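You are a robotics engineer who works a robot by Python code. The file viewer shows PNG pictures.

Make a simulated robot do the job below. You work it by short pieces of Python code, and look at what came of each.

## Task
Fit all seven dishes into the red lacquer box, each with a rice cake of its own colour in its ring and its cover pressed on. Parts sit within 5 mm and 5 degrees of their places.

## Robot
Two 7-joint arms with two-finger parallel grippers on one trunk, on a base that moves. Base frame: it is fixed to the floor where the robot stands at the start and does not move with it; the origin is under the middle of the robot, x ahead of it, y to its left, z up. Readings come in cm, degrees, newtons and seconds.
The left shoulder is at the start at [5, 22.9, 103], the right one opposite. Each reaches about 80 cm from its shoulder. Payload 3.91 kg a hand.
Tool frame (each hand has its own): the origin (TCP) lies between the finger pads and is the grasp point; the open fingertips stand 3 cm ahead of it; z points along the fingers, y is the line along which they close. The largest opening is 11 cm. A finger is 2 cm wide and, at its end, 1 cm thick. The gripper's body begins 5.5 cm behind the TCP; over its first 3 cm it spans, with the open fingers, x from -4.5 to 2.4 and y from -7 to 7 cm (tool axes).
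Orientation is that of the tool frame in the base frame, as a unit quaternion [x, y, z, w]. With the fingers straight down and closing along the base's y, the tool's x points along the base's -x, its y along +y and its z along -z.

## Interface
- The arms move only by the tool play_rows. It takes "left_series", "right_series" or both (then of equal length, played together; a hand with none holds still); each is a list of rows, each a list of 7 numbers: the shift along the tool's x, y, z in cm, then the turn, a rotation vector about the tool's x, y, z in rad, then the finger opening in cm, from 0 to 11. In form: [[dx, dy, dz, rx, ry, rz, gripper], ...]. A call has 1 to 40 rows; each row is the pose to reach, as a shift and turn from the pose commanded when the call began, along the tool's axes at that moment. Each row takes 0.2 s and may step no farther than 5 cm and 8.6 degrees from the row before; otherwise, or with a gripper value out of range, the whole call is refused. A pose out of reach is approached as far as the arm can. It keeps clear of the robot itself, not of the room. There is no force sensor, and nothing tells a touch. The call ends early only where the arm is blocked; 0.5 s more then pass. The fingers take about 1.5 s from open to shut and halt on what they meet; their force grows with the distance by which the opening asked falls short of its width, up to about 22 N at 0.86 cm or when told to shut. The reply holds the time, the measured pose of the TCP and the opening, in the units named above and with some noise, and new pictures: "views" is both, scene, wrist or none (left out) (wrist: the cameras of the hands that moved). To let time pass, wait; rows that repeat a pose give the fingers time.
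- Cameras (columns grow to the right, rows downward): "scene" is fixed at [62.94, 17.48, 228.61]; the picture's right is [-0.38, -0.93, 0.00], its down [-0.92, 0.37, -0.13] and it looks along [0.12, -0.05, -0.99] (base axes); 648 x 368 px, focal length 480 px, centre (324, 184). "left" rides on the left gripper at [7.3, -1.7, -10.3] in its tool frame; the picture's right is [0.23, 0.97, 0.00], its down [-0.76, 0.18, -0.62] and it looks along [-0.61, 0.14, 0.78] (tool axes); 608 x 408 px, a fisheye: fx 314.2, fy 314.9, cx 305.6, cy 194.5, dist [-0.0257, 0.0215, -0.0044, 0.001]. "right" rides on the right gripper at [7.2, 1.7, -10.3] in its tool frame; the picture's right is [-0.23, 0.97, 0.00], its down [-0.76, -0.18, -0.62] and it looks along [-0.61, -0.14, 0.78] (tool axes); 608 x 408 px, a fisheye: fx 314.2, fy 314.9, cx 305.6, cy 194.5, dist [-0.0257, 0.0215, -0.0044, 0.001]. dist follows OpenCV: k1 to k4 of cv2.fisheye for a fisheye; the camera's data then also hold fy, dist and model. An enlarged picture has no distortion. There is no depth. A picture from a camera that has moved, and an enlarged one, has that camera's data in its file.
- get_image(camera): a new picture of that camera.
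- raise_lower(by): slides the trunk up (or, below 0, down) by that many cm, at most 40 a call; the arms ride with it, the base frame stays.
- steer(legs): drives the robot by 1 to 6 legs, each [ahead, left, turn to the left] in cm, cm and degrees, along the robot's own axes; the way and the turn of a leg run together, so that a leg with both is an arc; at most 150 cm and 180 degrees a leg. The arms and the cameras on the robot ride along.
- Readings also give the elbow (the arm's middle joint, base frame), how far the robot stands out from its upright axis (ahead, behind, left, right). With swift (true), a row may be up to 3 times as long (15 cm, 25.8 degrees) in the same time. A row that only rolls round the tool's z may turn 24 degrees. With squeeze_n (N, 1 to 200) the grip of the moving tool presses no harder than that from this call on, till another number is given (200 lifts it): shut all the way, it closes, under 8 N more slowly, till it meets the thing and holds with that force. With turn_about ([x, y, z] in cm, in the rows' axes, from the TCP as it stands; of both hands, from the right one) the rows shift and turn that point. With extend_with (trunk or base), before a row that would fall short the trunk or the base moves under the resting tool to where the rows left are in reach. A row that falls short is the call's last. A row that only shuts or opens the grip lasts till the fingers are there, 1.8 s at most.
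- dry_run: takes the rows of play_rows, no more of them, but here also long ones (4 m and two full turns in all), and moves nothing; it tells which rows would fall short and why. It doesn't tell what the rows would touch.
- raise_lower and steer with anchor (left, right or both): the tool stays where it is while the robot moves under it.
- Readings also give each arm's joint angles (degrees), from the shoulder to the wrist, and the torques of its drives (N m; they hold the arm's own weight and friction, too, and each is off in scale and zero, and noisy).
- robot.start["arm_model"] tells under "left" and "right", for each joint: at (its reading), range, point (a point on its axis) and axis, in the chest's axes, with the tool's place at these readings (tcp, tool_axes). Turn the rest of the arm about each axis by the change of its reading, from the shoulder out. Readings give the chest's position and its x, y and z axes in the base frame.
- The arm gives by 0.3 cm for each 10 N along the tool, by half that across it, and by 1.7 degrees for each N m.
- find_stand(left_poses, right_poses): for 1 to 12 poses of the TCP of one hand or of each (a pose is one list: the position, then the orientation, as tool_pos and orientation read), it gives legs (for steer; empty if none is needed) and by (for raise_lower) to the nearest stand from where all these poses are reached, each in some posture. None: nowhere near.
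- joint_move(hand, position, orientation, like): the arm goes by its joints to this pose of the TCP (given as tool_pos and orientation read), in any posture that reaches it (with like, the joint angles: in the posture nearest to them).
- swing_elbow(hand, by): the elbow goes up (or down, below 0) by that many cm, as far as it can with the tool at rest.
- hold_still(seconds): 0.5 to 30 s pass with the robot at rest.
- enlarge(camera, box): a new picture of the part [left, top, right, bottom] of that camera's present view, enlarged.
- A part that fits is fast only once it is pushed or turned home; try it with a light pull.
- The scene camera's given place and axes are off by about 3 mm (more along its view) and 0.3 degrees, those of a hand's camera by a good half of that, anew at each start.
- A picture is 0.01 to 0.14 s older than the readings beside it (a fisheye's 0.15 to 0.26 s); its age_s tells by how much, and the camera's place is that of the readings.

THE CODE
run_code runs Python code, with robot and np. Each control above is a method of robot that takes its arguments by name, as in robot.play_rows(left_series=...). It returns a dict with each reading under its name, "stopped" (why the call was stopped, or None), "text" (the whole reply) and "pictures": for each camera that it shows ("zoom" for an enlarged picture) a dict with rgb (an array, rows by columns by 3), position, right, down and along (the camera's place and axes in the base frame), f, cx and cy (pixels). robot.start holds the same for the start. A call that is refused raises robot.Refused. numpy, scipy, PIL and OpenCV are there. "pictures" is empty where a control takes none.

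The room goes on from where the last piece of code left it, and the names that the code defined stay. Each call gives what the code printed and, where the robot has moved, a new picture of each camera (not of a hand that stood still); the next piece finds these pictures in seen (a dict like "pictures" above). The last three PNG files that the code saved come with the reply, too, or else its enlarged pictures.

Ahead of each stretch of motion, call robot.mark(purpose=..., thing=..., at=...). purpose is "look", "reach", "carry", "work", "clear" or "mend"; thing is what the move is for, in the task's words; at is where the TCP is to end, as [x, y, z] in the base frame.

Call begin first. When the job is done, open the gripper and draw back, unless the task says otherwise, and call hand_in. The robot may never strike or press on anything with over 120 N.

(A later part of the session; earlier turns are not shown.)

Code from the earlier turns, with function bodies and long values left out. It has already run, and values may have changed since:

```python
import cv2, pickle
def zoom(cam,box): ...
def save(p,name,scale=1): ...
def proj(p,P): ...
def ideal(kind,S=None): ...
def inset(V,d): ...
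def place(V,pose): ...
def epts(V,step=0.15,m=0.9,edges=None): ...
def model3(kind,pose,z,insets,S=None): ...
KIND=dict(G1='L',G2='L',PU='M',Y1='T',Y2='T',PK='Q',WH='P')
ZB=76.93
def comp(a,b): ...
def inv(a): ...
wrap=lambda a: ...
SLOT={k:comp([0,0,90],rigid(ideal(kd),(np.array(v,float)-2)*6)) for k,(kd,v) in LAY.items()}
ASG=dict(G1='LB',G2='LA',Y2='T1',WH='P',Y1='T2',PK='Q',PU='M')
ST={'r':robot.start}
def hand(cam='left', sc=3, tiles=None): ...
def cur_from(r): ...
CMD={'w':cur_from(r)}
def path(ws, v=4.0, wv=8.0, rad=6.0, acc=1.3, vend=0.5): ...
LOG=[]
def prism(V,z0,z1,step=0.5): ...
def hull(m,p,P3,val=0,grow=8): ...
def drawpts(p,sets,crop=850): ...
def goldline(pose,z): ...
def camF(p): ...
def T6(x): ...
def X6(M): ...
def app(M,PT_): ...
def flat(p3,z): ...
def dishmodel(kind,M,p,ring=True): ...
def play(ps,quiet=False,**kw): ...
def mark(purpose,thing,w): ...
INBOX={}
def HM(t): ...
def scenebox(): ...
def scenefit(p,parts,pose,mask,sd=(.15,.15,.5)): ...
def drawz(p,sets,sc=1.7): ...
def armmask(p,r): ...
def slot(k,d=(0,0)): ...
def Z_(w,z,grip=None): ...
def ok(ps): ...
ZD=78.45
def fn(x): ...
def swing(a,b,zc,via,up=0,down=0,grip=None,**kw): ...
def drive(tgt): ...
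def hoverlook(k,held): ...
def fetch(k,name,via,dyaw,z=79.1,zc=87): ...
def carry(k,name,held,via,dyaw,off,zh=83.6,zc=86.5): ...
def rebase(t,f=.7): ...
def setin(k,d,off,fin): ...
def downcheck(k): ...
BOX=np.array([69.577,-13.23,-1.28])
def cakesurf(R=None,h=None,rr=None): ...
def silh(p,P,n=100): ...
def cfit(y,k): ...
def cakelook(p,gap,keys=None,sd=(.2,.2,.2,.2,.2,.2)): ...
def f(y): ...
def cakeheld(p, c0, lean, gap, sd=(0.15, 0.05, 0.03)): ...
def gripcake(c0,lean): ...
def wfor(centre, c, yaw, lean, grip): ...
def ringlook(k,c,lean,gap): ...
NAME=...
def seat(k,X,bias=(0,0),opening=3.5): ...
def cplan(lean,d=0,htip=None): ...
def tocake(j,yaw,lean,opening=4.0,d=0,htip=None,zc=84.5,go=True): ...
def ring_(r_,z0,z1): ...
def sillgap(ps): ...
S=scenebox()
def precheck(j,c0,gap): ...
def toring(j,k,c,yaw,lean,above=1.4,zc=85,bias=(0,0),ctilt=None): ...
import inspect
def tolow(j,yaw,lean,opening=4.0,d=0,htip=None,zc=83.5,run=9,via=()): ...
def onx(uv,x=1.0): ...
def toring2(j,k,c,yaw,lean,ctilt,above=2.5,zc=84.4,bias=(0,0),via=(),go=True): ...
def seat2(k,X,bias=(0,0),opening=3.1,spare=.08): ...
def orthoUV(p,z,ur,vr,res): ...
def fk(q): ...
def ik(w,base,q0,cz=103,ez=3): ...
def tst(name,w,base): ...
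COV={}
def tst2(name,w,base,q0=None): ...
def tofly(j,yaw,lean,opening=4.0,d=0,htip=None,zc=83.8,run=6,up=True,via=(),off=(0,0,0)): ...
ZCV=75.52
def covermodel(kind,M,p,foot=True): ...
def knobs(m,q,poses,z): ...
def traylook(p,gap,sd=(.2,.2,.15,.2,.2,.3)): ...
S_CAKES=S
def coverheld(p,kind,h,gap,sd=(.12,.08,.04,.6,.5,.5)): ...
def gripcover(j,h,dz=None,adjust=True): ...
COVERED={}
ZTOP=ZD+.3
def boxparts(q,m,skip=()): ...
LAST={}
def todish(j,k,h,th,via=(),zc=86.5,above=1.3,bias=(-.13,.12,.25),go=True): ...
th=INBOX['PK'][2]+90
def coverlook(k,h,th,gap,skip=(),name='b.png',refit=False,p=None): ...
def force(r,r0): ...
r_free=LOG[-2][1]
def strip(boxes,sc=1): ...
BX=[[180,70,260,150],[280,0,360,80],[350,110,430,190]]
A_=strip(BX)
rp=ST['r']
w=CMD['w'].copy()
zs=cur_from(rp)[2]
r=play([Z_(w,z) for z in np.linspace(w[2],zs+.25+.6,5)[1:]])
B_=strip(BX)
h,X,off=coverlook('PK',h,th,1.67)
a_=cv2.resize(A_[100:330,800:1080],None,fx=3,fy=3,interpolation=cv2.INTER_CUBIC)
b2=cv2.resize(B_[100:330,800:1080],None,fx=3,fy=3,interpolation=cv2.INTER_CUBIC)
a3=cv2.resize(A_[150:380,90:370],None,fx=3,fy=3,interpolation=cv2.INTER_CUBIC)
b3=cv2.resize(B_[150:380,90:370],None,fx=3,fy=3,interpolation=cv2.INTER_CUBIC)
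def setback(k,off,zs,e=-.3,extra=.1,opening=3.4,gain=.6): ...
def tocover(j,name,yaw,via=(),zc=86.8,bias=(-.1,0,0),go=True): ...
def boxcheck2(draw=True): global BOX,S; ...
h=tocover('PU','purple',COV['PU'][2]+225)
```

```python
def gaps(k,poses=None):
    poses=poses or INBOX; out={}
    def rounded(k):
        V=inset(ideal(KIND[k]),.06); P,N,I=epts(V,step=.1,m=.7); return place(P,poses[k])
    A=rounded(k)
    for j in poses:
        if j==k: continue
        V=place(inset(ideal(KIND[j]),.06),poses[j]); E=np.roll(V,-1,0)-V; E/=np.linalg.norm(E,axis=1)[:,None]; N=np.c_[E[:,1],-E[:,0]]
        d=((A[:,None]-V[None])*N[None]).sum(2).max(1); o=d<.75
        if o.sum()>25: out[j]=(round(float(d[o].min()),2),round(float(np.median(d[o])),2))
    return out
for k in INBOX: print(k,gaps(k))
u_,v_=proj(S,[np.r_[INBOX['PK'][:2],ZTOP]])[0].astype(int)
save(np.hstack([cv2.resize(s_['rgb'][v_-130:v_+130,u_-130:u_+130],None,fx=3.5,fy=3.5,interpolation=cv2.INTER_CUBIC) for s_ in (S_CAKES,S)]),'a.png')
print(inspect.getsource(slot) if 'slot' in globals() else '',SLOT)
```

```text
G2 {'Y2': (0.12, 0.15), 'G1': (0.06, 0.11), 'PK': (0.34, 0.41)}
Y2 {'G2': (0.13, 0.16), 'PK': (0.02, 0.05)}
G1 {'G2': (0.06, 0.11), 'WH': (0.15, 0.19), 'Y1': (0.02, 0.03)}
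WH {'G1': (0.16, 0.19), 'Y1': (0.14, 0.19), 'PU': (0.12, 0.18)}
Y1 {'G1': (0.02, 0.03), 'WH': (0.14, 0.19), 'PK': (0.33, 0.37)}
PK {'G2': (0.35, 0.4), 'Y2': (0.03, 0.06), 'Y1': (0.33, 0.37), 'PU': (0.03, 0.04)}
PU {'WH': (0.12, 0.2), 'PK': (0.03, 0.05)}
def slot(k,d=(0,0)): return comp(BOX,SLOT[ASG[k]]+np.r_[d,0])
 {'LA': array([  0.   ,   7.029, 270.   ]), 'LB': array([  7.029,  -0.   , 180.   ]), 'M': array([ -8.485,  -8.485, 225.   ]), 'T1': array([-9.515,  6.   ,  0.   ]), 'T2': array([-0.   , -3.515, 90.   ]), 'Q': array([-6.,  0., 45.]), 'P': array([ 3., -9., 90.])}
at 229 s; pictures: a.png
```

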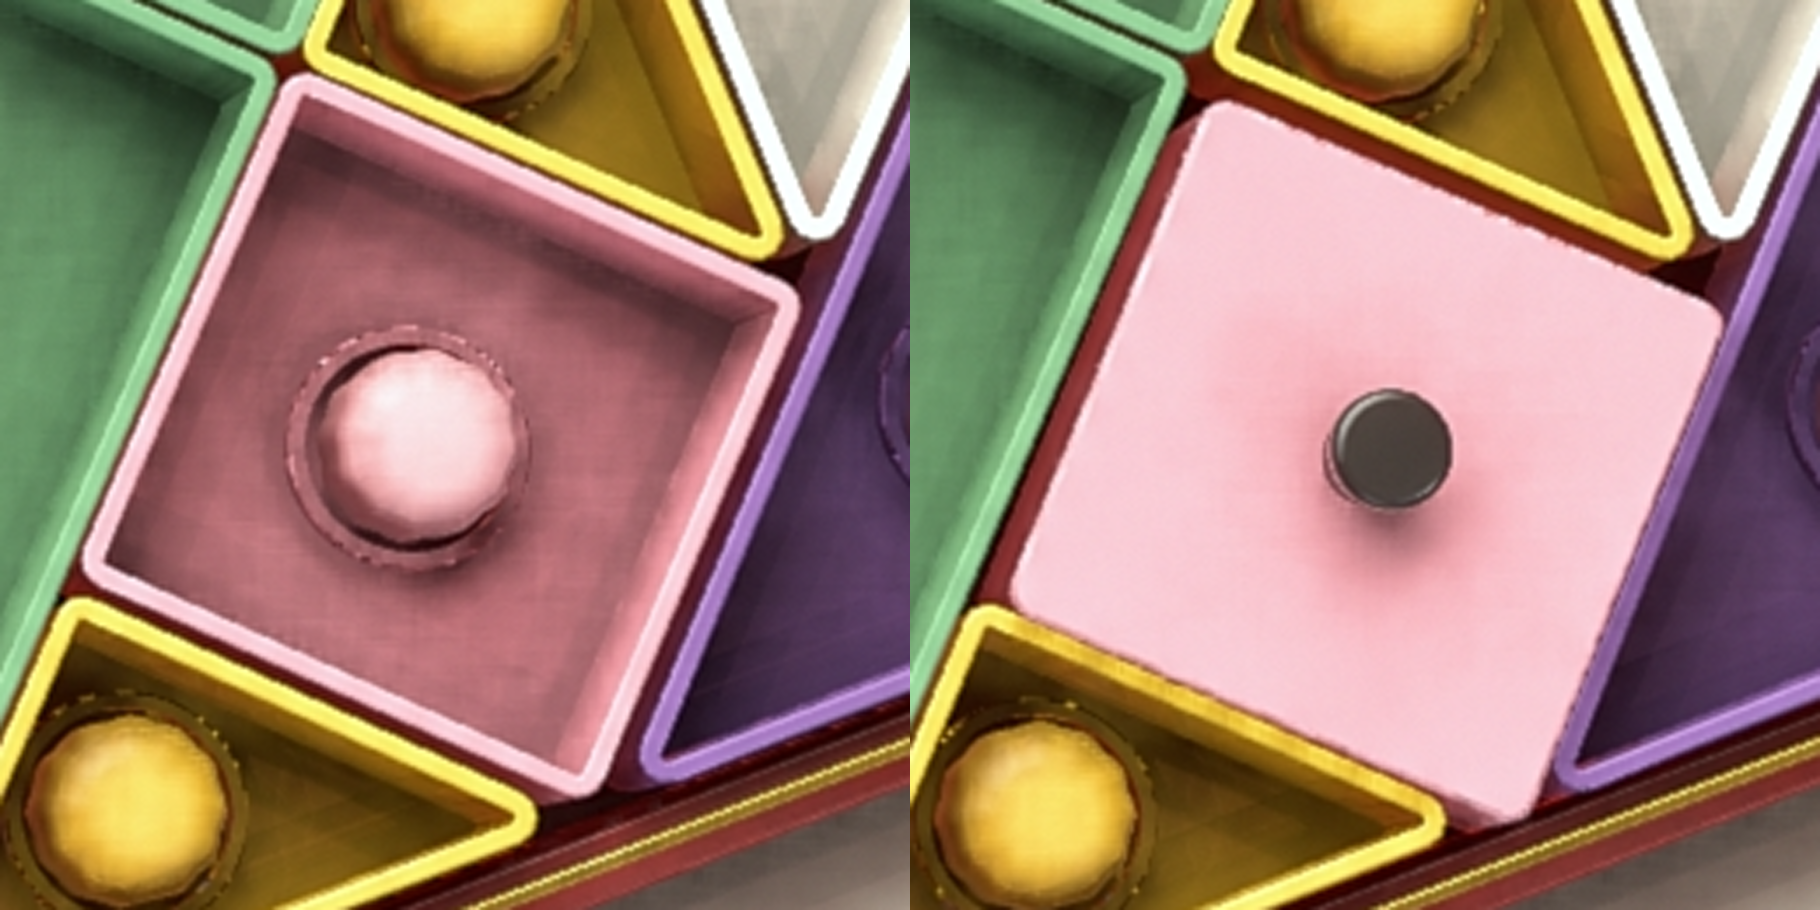

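```python
for w_,r_ in LOG[-7:]:
    print(r_['time'],w_.round(2),np.round(r_['left_tool_pos'],2),r_['left_finger_gap'],r_['left_joint angles'],r_['left_joint torques'],r_['chest position'],r_['left_elbow'])
print(force(LOG[-3][1],r_free),force(LOG[-2][1],r_free))
print(LOG[-1][1]['text'])
u_,v_=proj(S,[np.r_[BOX[:2],ZTOP]])[0].astype(int)
d_=np.abs(S['rgb'].astype(int)-S_CAKES['rgb'].astype(int)).max(2); save(np.clip(d_*4,0,255).astype(np.uint8),'a.png',1.5)
```

```text
219.7 [ 63.58 -12.92  83.54  88.58   0.     0.  ] [ 63.82 -12.94  83.23] 1.67 [95.0, 140.3, -90.3, 100.0, -93.1, 93.1, -88.5] [-5.71, -0.21, 6.91, 0.25, -0.09, 0.15, 0.14] [15.69, -57.22, 102.48] [33.68, -12.99, 100.63]
220.9 [ 63.47 -13.01  82.26  88.65   0.     0.  ] [ 63.85 -13.03  82.04] 1.67 [95.4, 140.5, -92.5, 100.3, -93.8, 91.3, -88.3] [-5.4, -0.91, 5.93, -0.19, -0.01, -0.01, 0.12] [15.67, -57.23, 102.48] [33.59, -13.01, 100.09]
221.8 [ 63.47 -13.01  81.41  88.65   0.     0.  ] [ 63.7  -13.03  81.91] 1.67 [95.4, 140.6, -92.9, 100.3, -93.9, 90.8, -88.4] [-4.78, -0.04, 0.12, 0.31, 0.16, -0.21, 0.08] [15.62, -57.18, 102.47] [33.59, -13.01, 100.09]
222.9 [ 63.47 -13.01  82.76  88.65   0.     0.  ] [ 63.65 -12.99  82.41] 1.67 [94.6, 140.6, -91.6, 100.4, -93.0, 91.5, -88.3] [-5.48, 0.0, 6.82, 0.47, -0.08, 0.08, 0.06] [15.82, -57.16, 102.52] [33.76, -13.07, 100.43]
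223.7 [ 63.46 -12.95  82.16  88.65   0.     0.  ] [ 63.7  -12.97  81.91] 1.67 [94.8, 140.7, -92.6, 100.4, -93.4, 90.6, -88.4] [-4.83, -0.92, 5.63, -0.21, -0.2, -0.12, 0.07] [15.8, -57.17, 102.54] [33.13, -13.36, 100.5]
224.5 [ 63.46 -12.95  82.16  88.65   0.     3.4 ] [ 63.8  -12.98  81.96] 3.32 [94.9, 140.6, -92.0, 100.0, -92.9, 91.3, -88.2] [-5.48, -0.27, 5.44, -0.08, -0.06, 0.48, 0.13] [15.65, -57.17, 102.02] [33.67, -12.97, 99.99]
228.9 [ 67.24 -65.9   78.82  91.9    0.     3.8 ] [ 67.41 -65.97  78.81] 3.73 [82.4, 62.4, -88.8, 108.3, -95.5, 85.4, 1.3] [10.08, 2.1, 6.31, 0.54, -0.17, -0.02, 0.13] [15.62, -57.04, 102.19] [65.17, -36.06, 100.21]
[ 3.1  0.8 -5.4 -0.2  0.  -0. ] [ 0.3  0.1 -4.  -0.2  0.1 -0. ]
time: 228.9
left_tool_pos: [67.41, -65.97, 78.81]
left_orientation: [0.716, -0.698, 0.005, 0.001]
left_finger_gap: 3.73
left_joint angles: [82.4, 62.4, -88.8, 108.3, -95.5, 85.4, 1.3]
left_joint torques: [10.08, 2.1, 6.31, 0.54, -0.17, -0.02, 0.13]
left_elbow: [65.17, -36.06, 100.21]
right_tool_pos: [19.03, -105.05, 100.1]
right_orientation: [0.372, 0.928, -0.001, -0.001]
right_finger_gap: 10.99
right_joint angles: [-10.5, 123.9, 25.8, 115.1, 125.4, -86.6, 34.9]
right_joint torques: [6.4, 7.37, 3.02, -3.6, 0.15, 0.1, 0.03]
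right_elbow: [-10.41, -99.28, 119.57]
left joints allow a turn about the tool's z of: [170.0, -170.0]
trunk travel left (down, up): [-24.2, 26.1]
robot x, y, heading: [16.05, -57.35, -43.7]
stands out: [52.3, 29.5, 55.7, 55.6]
chest position: [15.62, -57.04, 102.19]
chest axes: [[0.7226, -0.6912, 0.0], [0.6912, 0.7226, 0.0], [0.0, 0.0, 1.0]]
at 229 s; pictures: a.png
```

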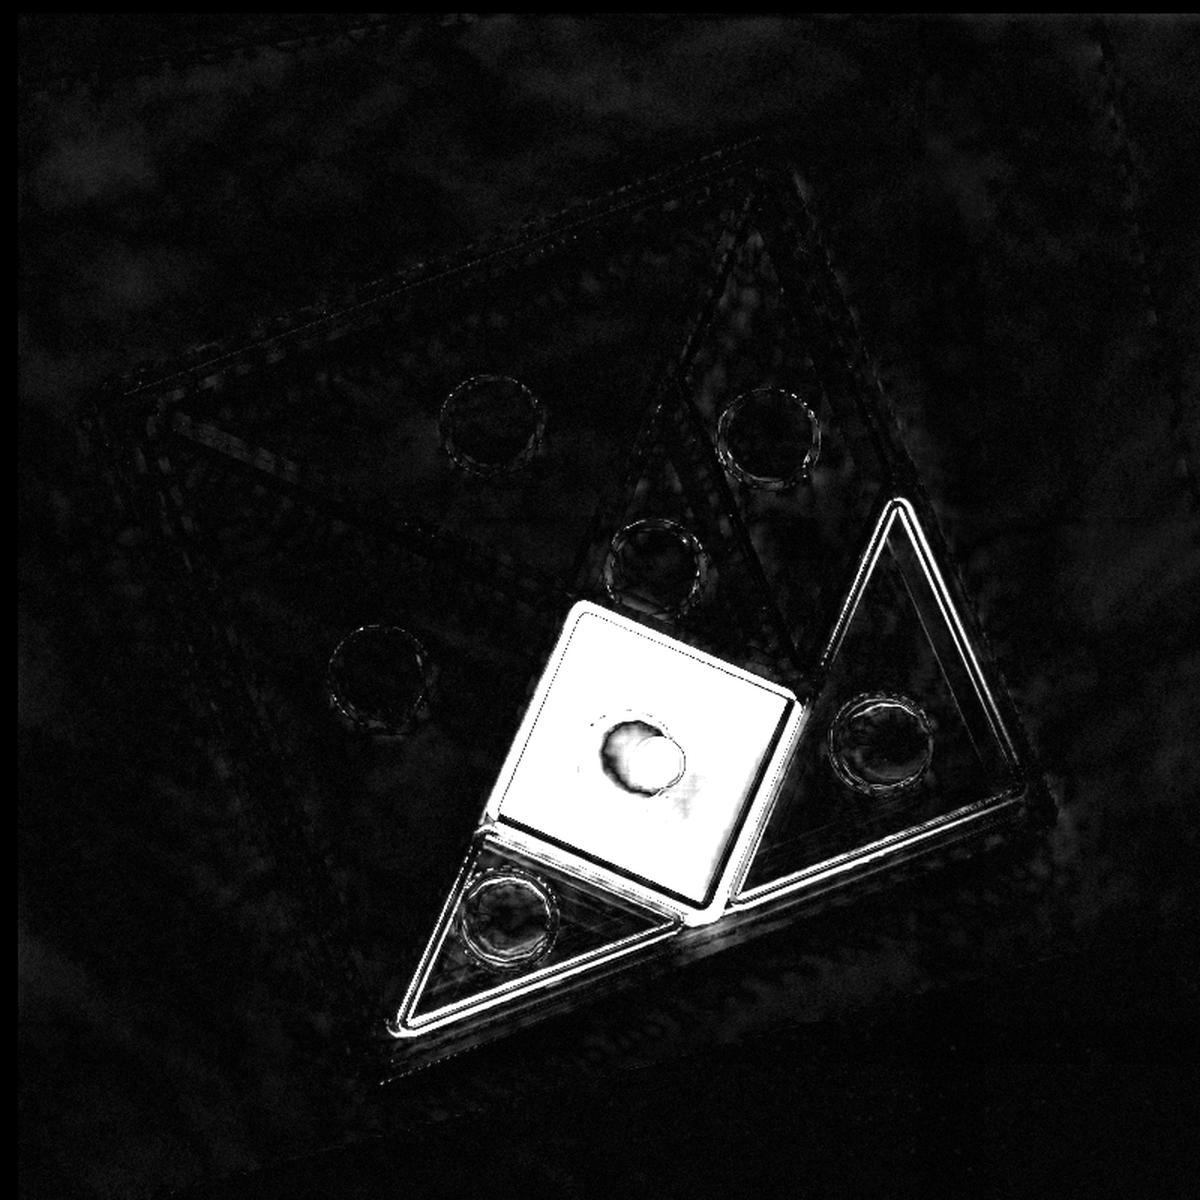

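```python
h,pg=gripcover('PU',h,dz=h[2]+3.7)
```

```text
t 230.2 stopped None tcp [ 67.29 -65.79  79.21] yaw/lean/roll [91.46 -0.49 -0.32] gap 1.66 
 q [82.7, 62.9, -88.5, 108.8, -95.1, 85.8, 1.3] elbow [64.84, -35.66, 100.27] base [16.05, -57.35, -43.7] uv [ 23.33 -54.79] chest z 102.19
 cmd [ 67.27 -65.73  79.16  91.9    0.     0.  ] err [ 0.02 -0.06  0.05]
expected [  0.09   0.    -3.76 135.28   0.17  -0.34] held [ -0.018   0.     -3.721 135.255  -0.101  -0.706] 4.7
at 230 s; pictures: scene, left, c.png
```

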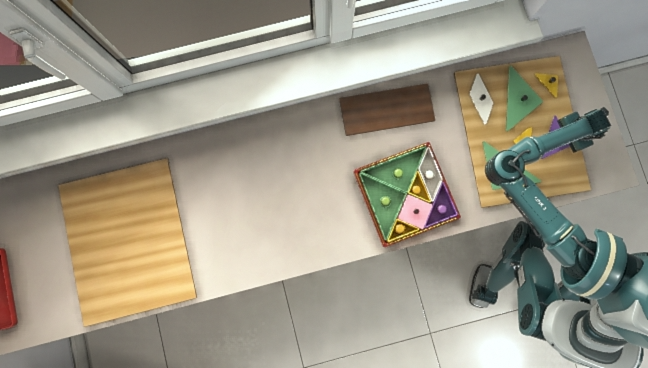

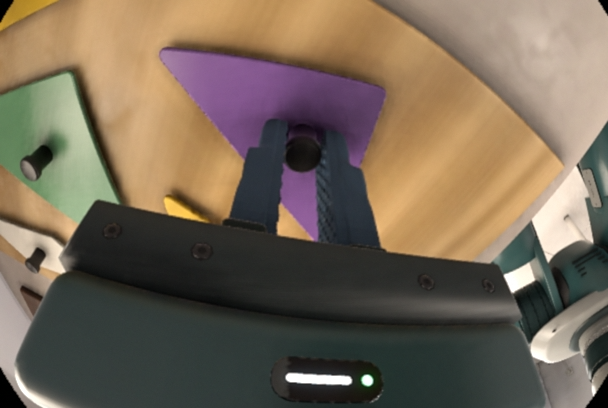

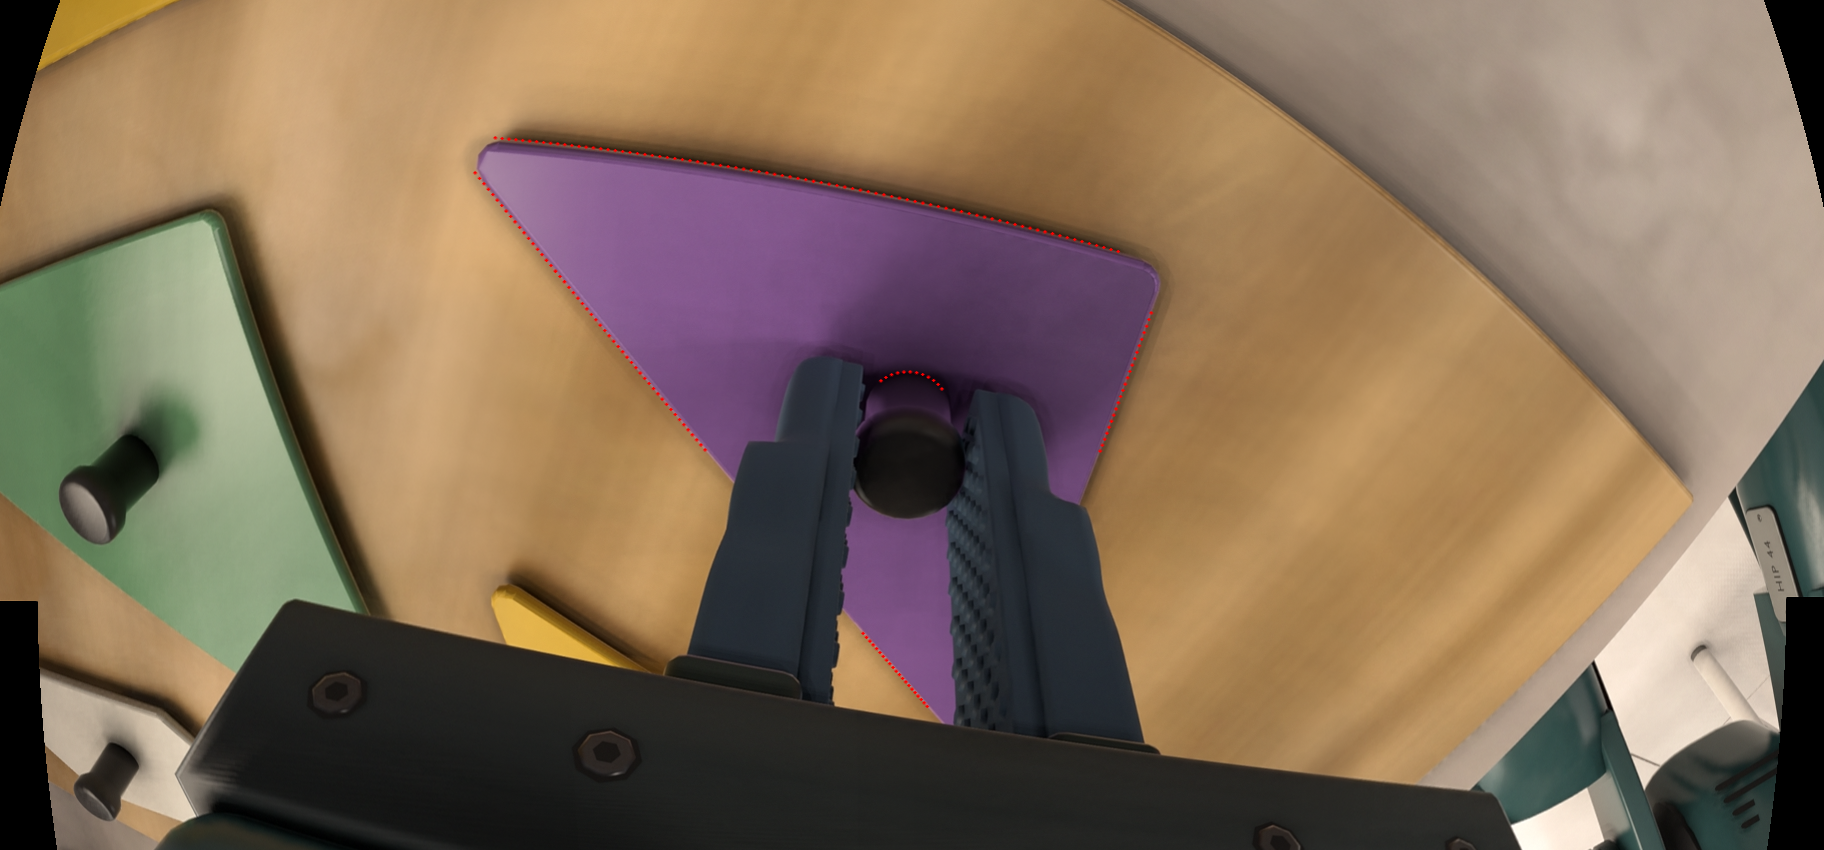

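```python
def zoomF(box):
    z=zoom('left',box); b=robot.get_image(camera='left')['pictures']['left'] if False else None
    return z
qh=camF(pg); Pf=app(T6(h),covermodel('M',T6(h),qh))[0]
def big(p,sets,box,sc=4):
    q=dict(p); x0,y0,x1,y1=box; q['rgb']=cv2.resize(p['rgb'][y0:y1,x0:x1],None,fx=sc,fy=sc,interpolation=cv2.INTER_CUBIC)
    q['f']=p['f']*sc; q['fy']=p['fy']*sc; q['cx']=(p['cx']-x0)*sc; q['cy']=(p['cy']-y0)*sc; return drawpts(q,sets,9000)
save(np.hstack([big(qh,[(Pf[::2],(255,0,0))],(460,110,690,330)),big(qh,[(Pf[::2],(255,0,0))],(980,200,1210,420))]),'a.png')
```

```text
at 230 s; pictures: a.png
```

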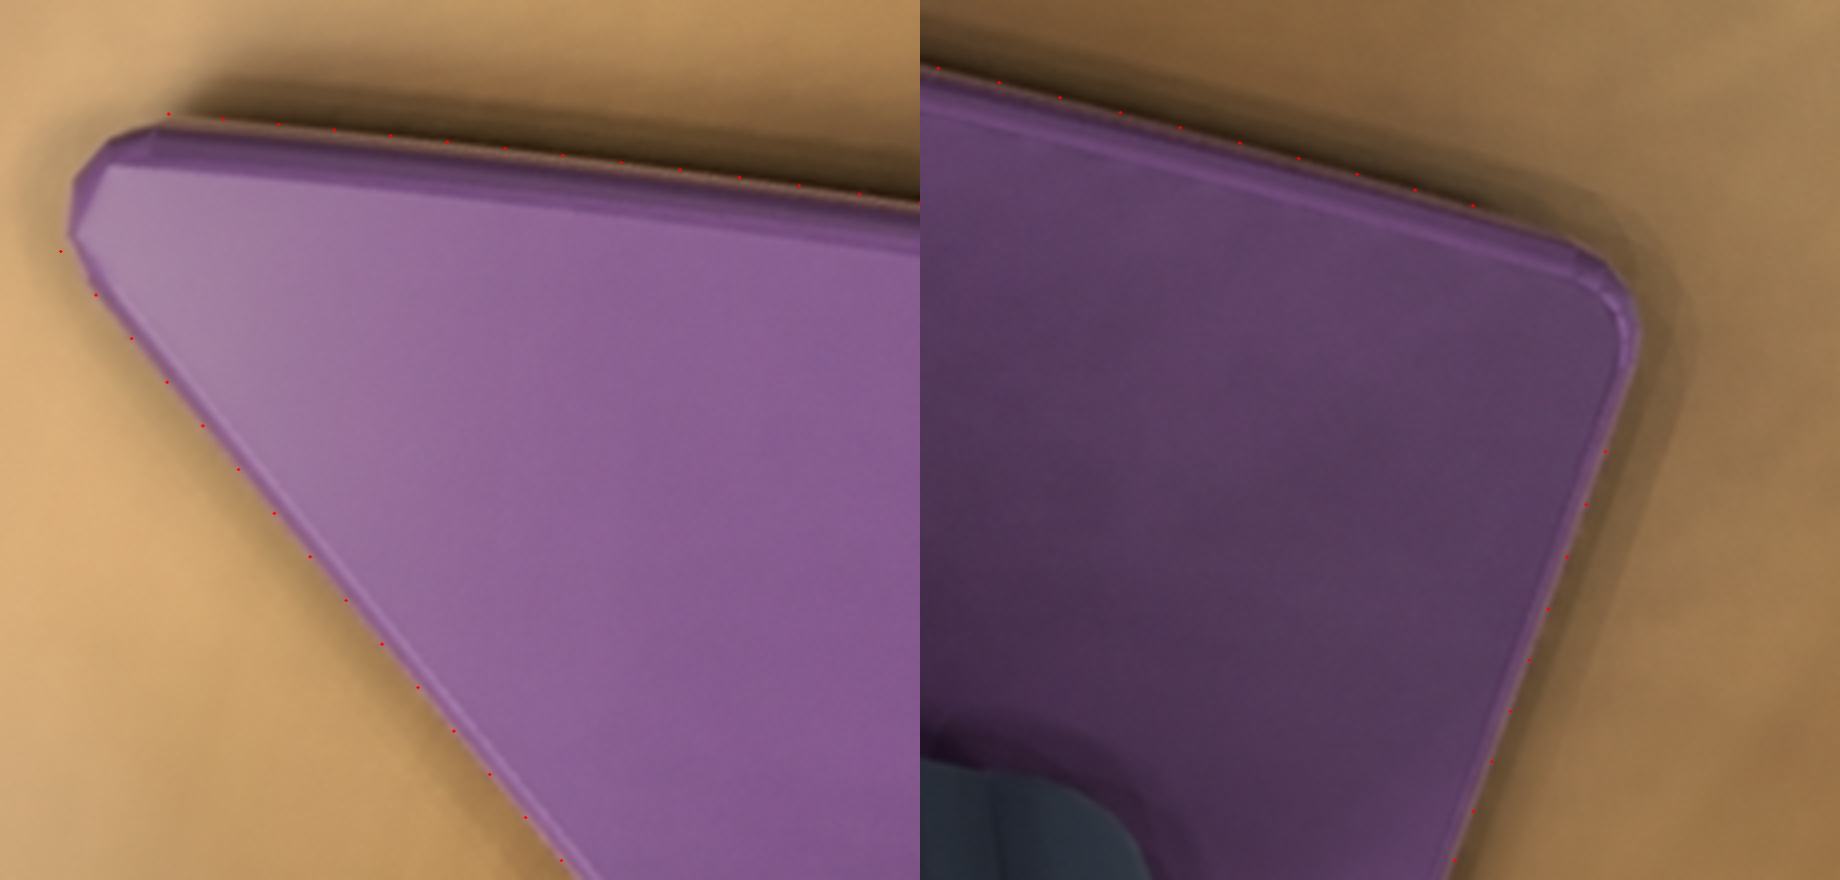

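```python
th=INBOX['PU'][2]
h,X,off=todish('PU','PU',h,th,via=[(67.5,-43)],zc=87,above=1.1,bias=(-.22,.02,.28))
```

```text
to [ 60.68 -21.58  83.85  89.3    0.     0.  ] 18 rows; sill 21.7
[[ 67.3 -65.7  81.5  91.9   0.    0. ]
 [ 67.3 -65.1  84.3  91.9   0.    0. ]
 [ 67.3 -62.2  86.7  91.7   0.    0. ]
 [ 67.3 -58.1  87.   91.5   0.    0. ]
 [ 67.4 -53.9  87.   91.2   0.    0. ]
 [ 63.3 -29.8  87.   89.8   0.    0. ]
 [ 62.3 -26.7  87.   89.6   0.    0. ]
 [ 61.5 -24.1  87.   89.5   0.    0. ]
 [ 60.9 -22.3  86.3  89.3   0.    0. ]
 [ 60.7 -21.7  85.   89.3   0.    0. ]
 [ 60.7 -21.6  84.1  89.3   0.    0. ]]
t 234.1 stopped None tcp [ 60.95 -21.52  83.4 ] yaw/lean/roll [89.51 -0.48 -0.49] gap 1.66 
 q [94.4, 143.4, -89.8, 119.3, -91.5, 93.8, -71.0] elbow [32.34, -13.14, 100.3] base [16.05, -57.35, -43.7] uv [ 23.33 -54.79] chest z 102.28
 cmd [ 60.68 -21.58  83.85  89.3    0.     0.  ] err [ 0.27  0.06 -0.45]
slip in the hand [-0.    0.01  0.    0.11  0.11  0.08] 5.41
tool [ 60.894 -21.478  83.541  89.304  -0.254  -0.38 ] 5.66 
cover off its seat: xy [0.015 0.101] z 1.07 yaw 0.3 tilt [-0.01 -0.26]
at 234 s; pictures: scene, left, b.png
```

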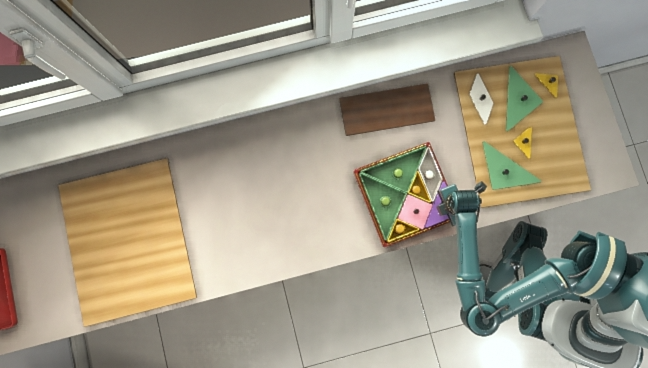

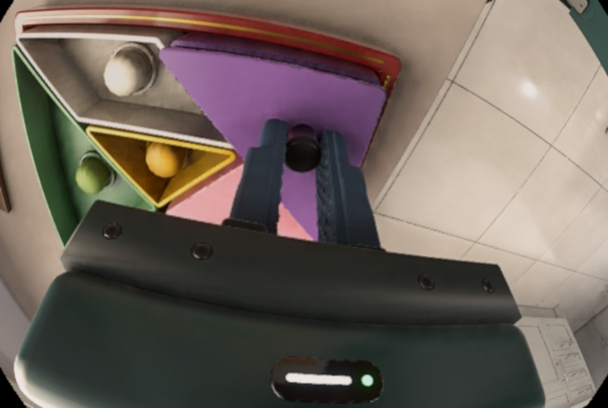

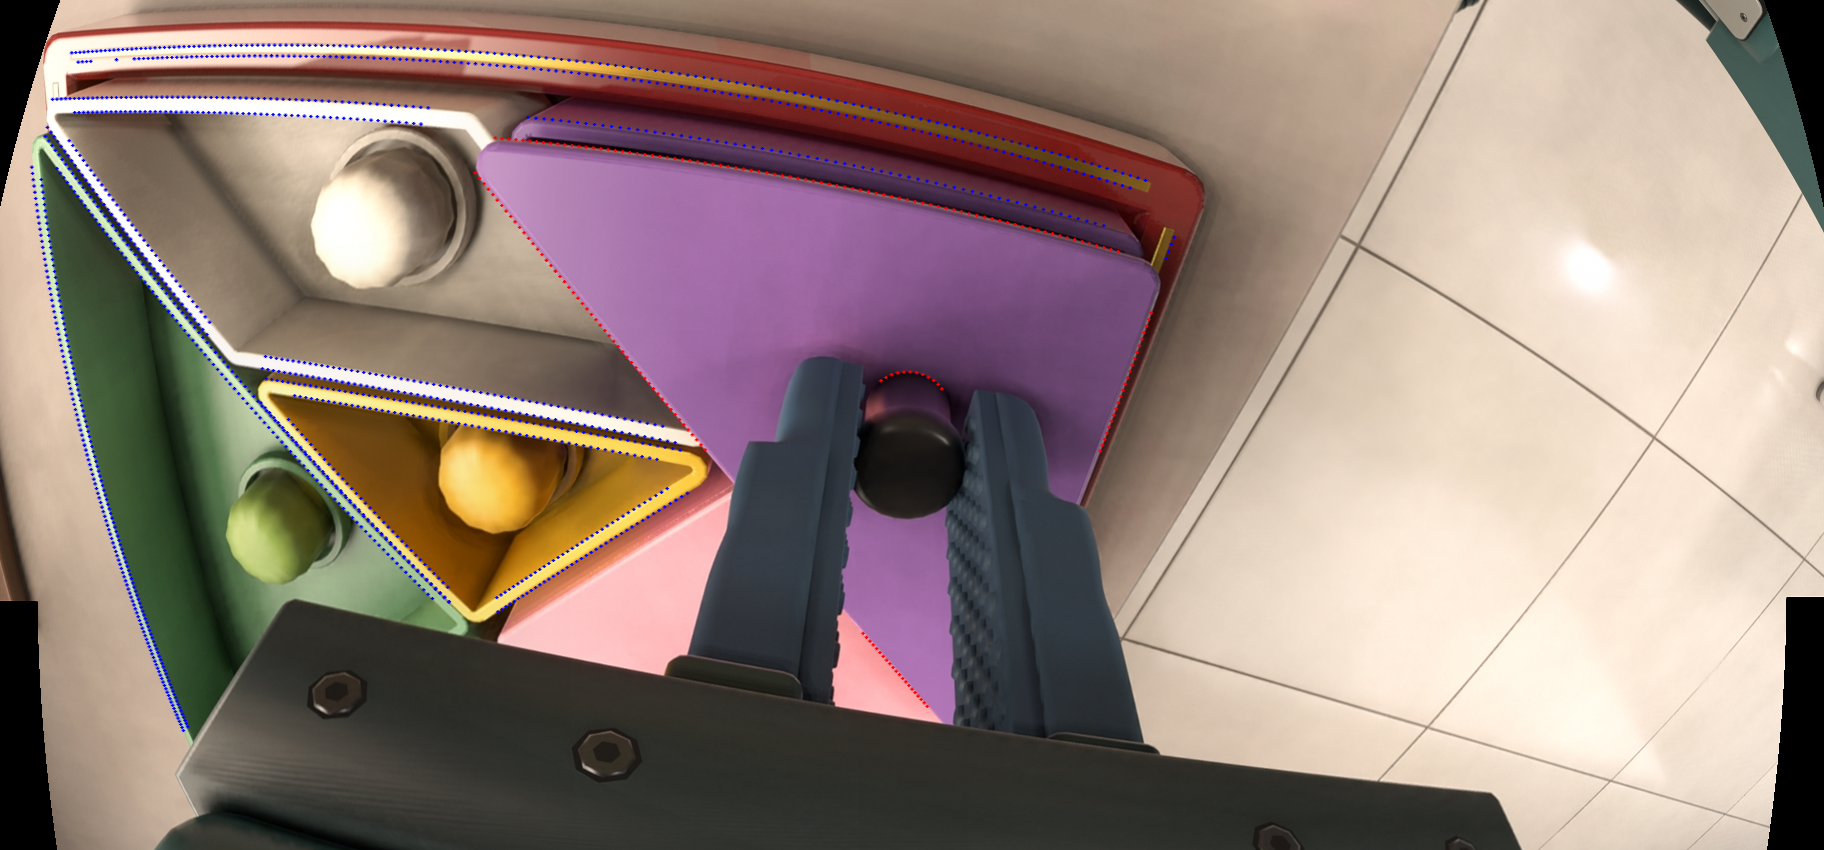

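```python
def presson(k,h,th,off,want=(0,0),depth=.85):
    global r_free
    r_free=ST['r']; w=CMD['w'].copy(); w1=w.copy(); w1[:2]+=np.array(want)-off[:2]; w1[3]-=off[3]; z0=cur_from(r_free)[2]
    r=play(path([Z_(w1,w[2]-.25),Z_(w1,w[2]-off[2])],v=.45,acc=.3,vend=.15,rad=.1),quiet=True); F=force(r,r_free); left=cur_from(r)[2]-(z0-off[2]); print('on the rim: force',F,'above seat',round(left,2))
    if F[2]<-8 or left>.25: print('not down'); return coverlook(k,h,th,r['left_finger_gap'])
    w=CMD['w'].copy(); mark('work',NAME[k]+' cover',Z_(w,w[2]-.3))
    r=play([Z_(w,w[2]-d*depth) for d in (.25,.55,.85,1)]); print('pressed: force',force(r,r_free),'above seat',round(cur_from(r)[2]-(z0-off[2]),2))
    return coverlook(k,h,th,r['left_finger_gap'])
h,X,off=presson('PU',h,th,off,want=(-.025,-.035))
```

```text
on the rim: force [-0.8  1.2 -7.2 -0.1 -0.3 -0. ] above seat 0.36
not down
slip in the hand [ 0.1  -0.02  0.1  -0.43  0.05  0.28] 6.64
tool [ 60.834 -21.73   82.589  88.793  -0.3    -0.575] 5.87 
cover off its seat: xy [-0.032 -0.154] z 0.12 yaw -0.21 tilt [ 0.09 -0.09]
at 235 s; pictures: scene, left, b.png
```

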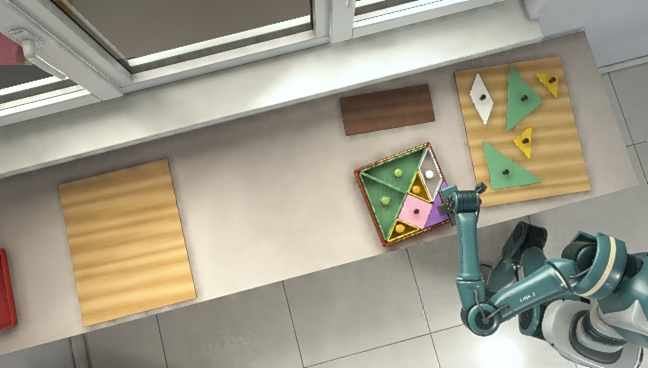

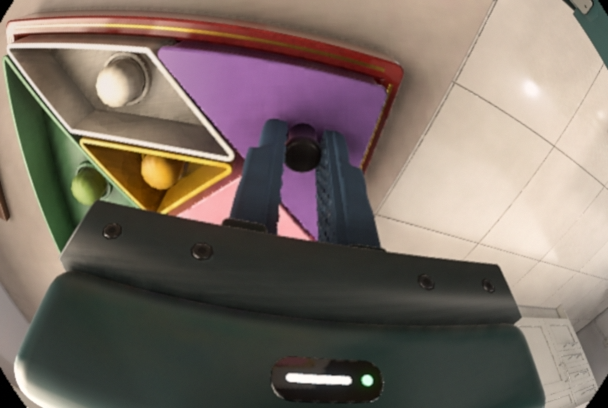

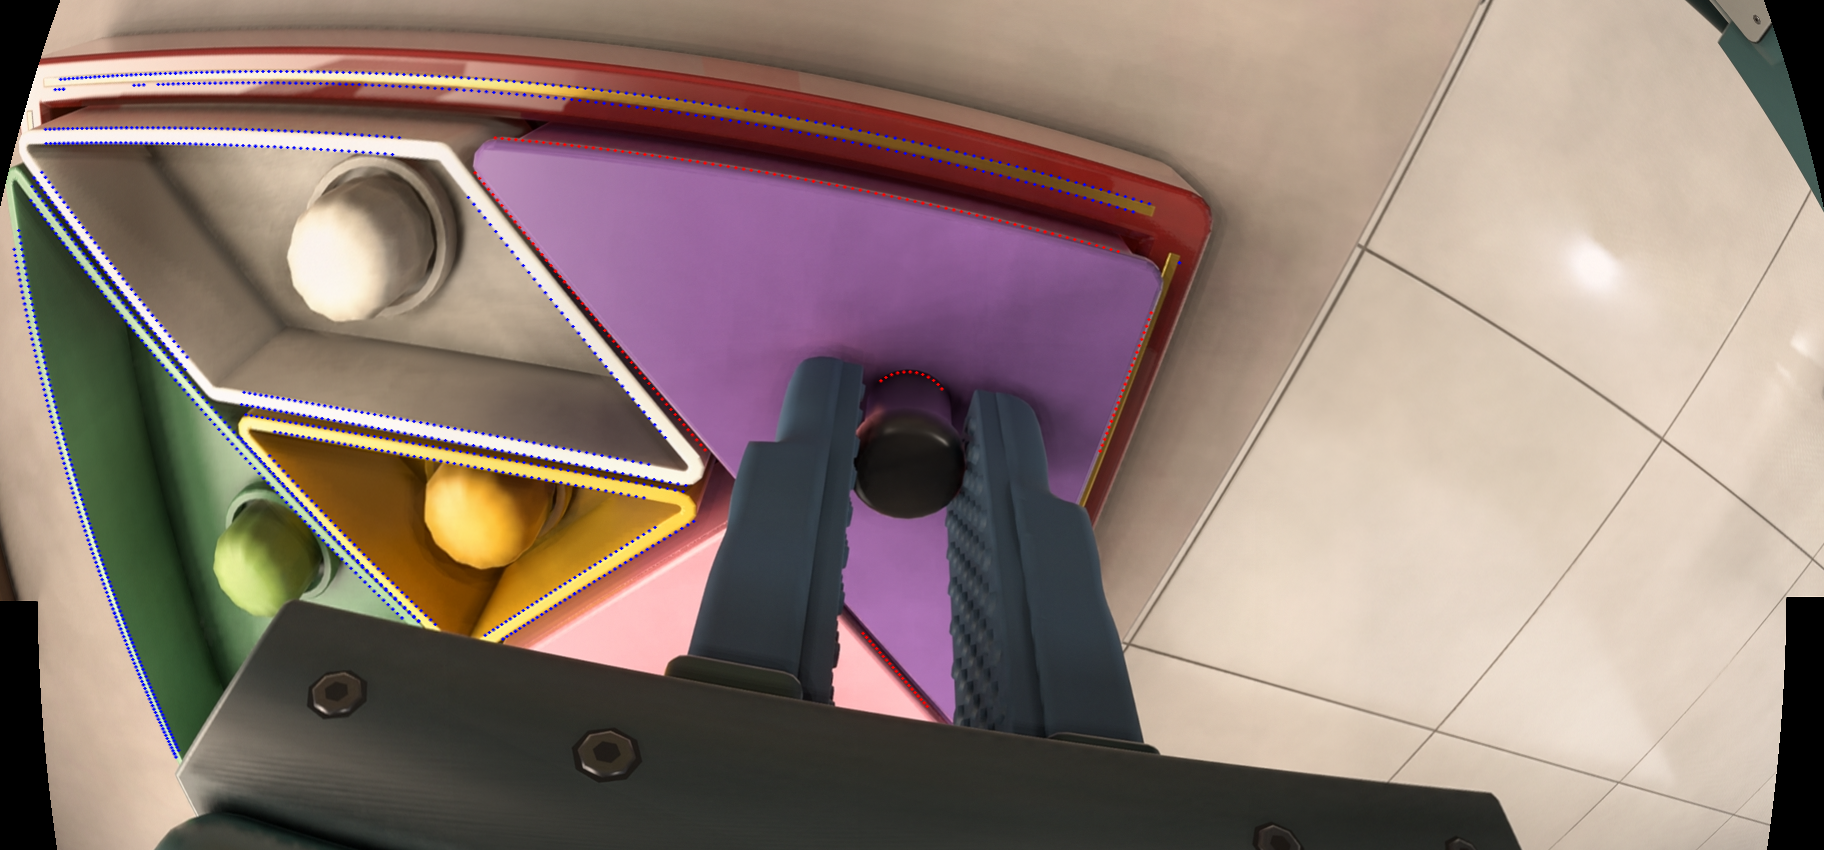

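```python
w=CMD['w'].copy(); mark('work','purple cover',Z_(w,w[2]-.2))
r=play([Z_(w,w[2]-d*.8) for d in (.25,.55,.85,1)]); print('pressed: force',force(r,r_free))
h,X,off=coverlook('PU',h,th,r['left_finger_gap'])
```

```text
t 236.3 stopped None tcp [ 60.98 -21.76  82.67] yaw/lean/roll [88.86 -0.24 -0.73] gap 1.67 
 q [96.1, 143.7, -92.5, 119.8, -93.7, 92.6, -71.3] elbow [31.66, -13.33, 99.55] base [16.05, -57.35, -43.7] uv [ 23.33 -54.79] chest z 102.49
 cmd [ 60.64 -21.71  81.98  89.     0.     0.  ] err [ 0.34 -0.05  0.69]
pressed: force [  1.9  -0.7 -24.8  -0.1   0.1  -0. ]
slip in the hand [-0.03  0.07  0.02  0.36 -0.32  0.61] 7.16
tool [ 60.821 -21.743  82.505  88.795  -0.14   -1.028] 5.93 
cover off its seat: xy [-0.015 -0.157] z 0.03 yaw -0.2 tilt [0.52 0.12]
at 236 s; pictures: scene, b.png
```

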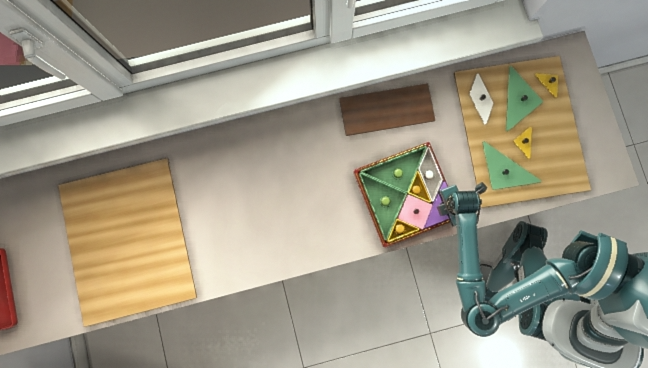

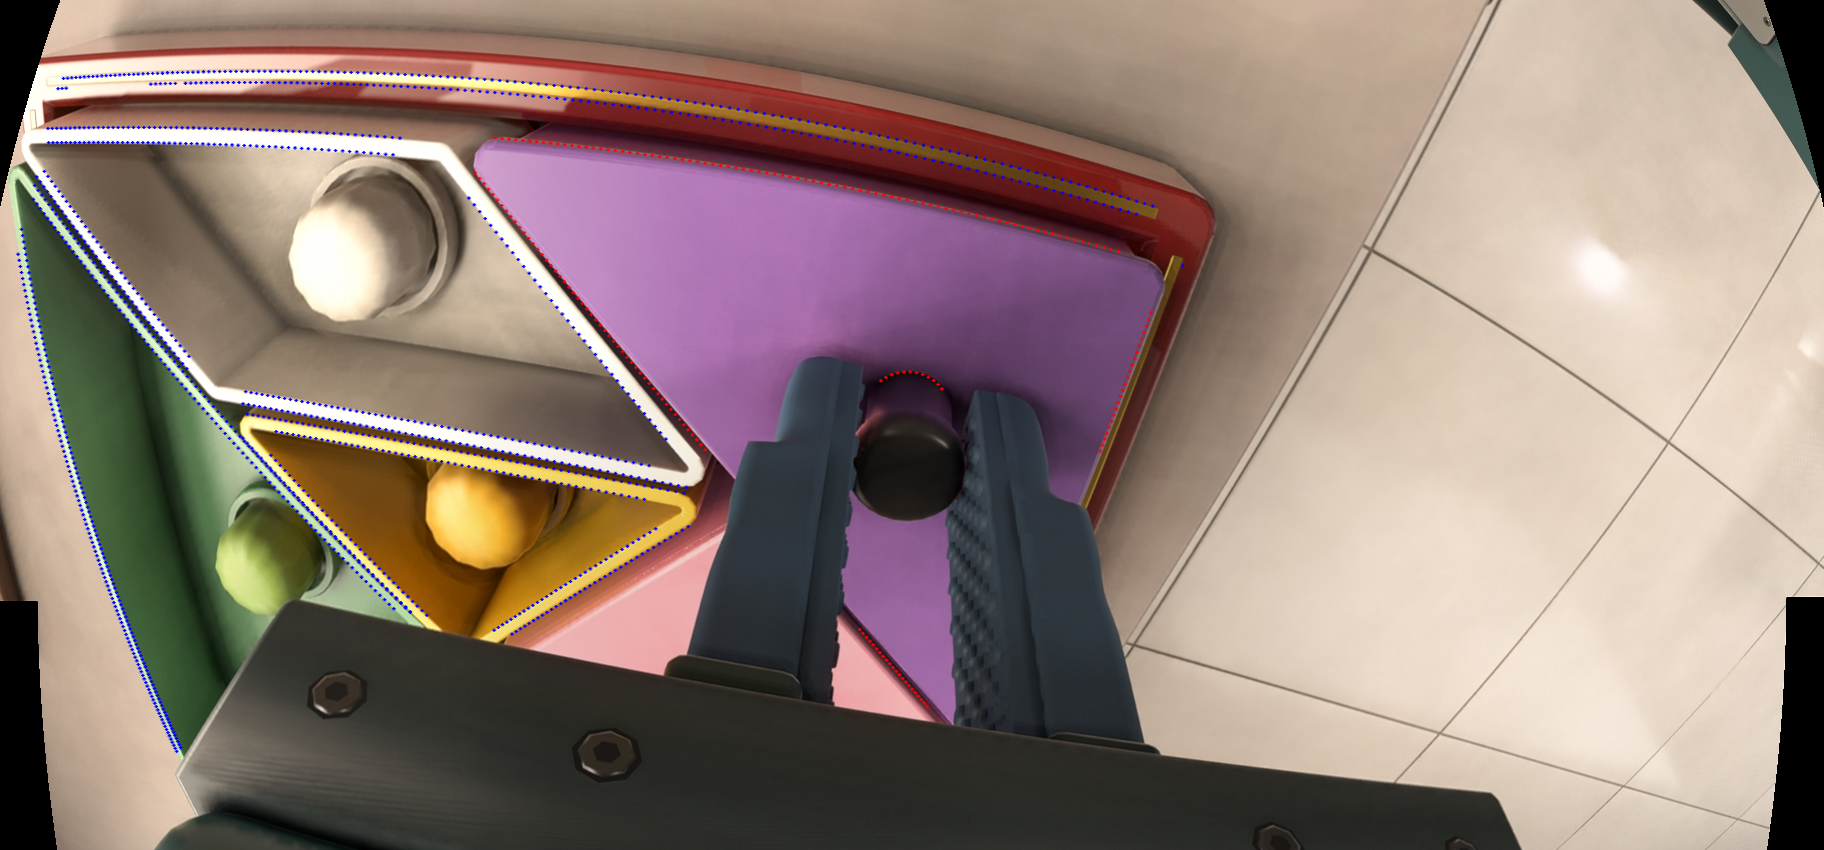

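```python
def pull(k,h,th,BX,lift=.6,e=None):
    global zs,A_,B_
    A_=strip(BX); w=CMD['w'].copy(); zs=np.mean([cur_from(ST['r'])[2],LAST['t'][2]]); z1=LAST['t'][2]
    e=-.33 if e is None else e
    r=play([Z_(w,z) for z in np.linspace(w[2],zs-e+lift,5)[1:]],quiet=True); print('force',force(r,r_free))
    B_=strip(BX); save(np.vstack([A_,B_]),'a.png')
    o=coverlook(k,h,th,r['left_finger_gap']); print('lifted by',round(LAST['t'][2]-z1,2)); return o
h,X,off=pull('PU',h,th,[[150,25,210,85],[250,30,310,90],[345,55,405,115]])
```

```text
force [ 1.1  0.8 -0.5 -0.3  0.2 -0. ]
slip in the hand [ 0.1   0.06  0.08 -0.29 -0.06  0.31] 6.09
tool [ 60.749 -21.711  82.936  88.777  -0.344  -0.462] 5.81 
cover off its seat: xy [-0.124 -0.138] z 0.47 yaw -0.22 tilt [-0.02 -0.14]
lifted by 0.43
at 237 s; pictures: scene, left, a.png, b.png
```

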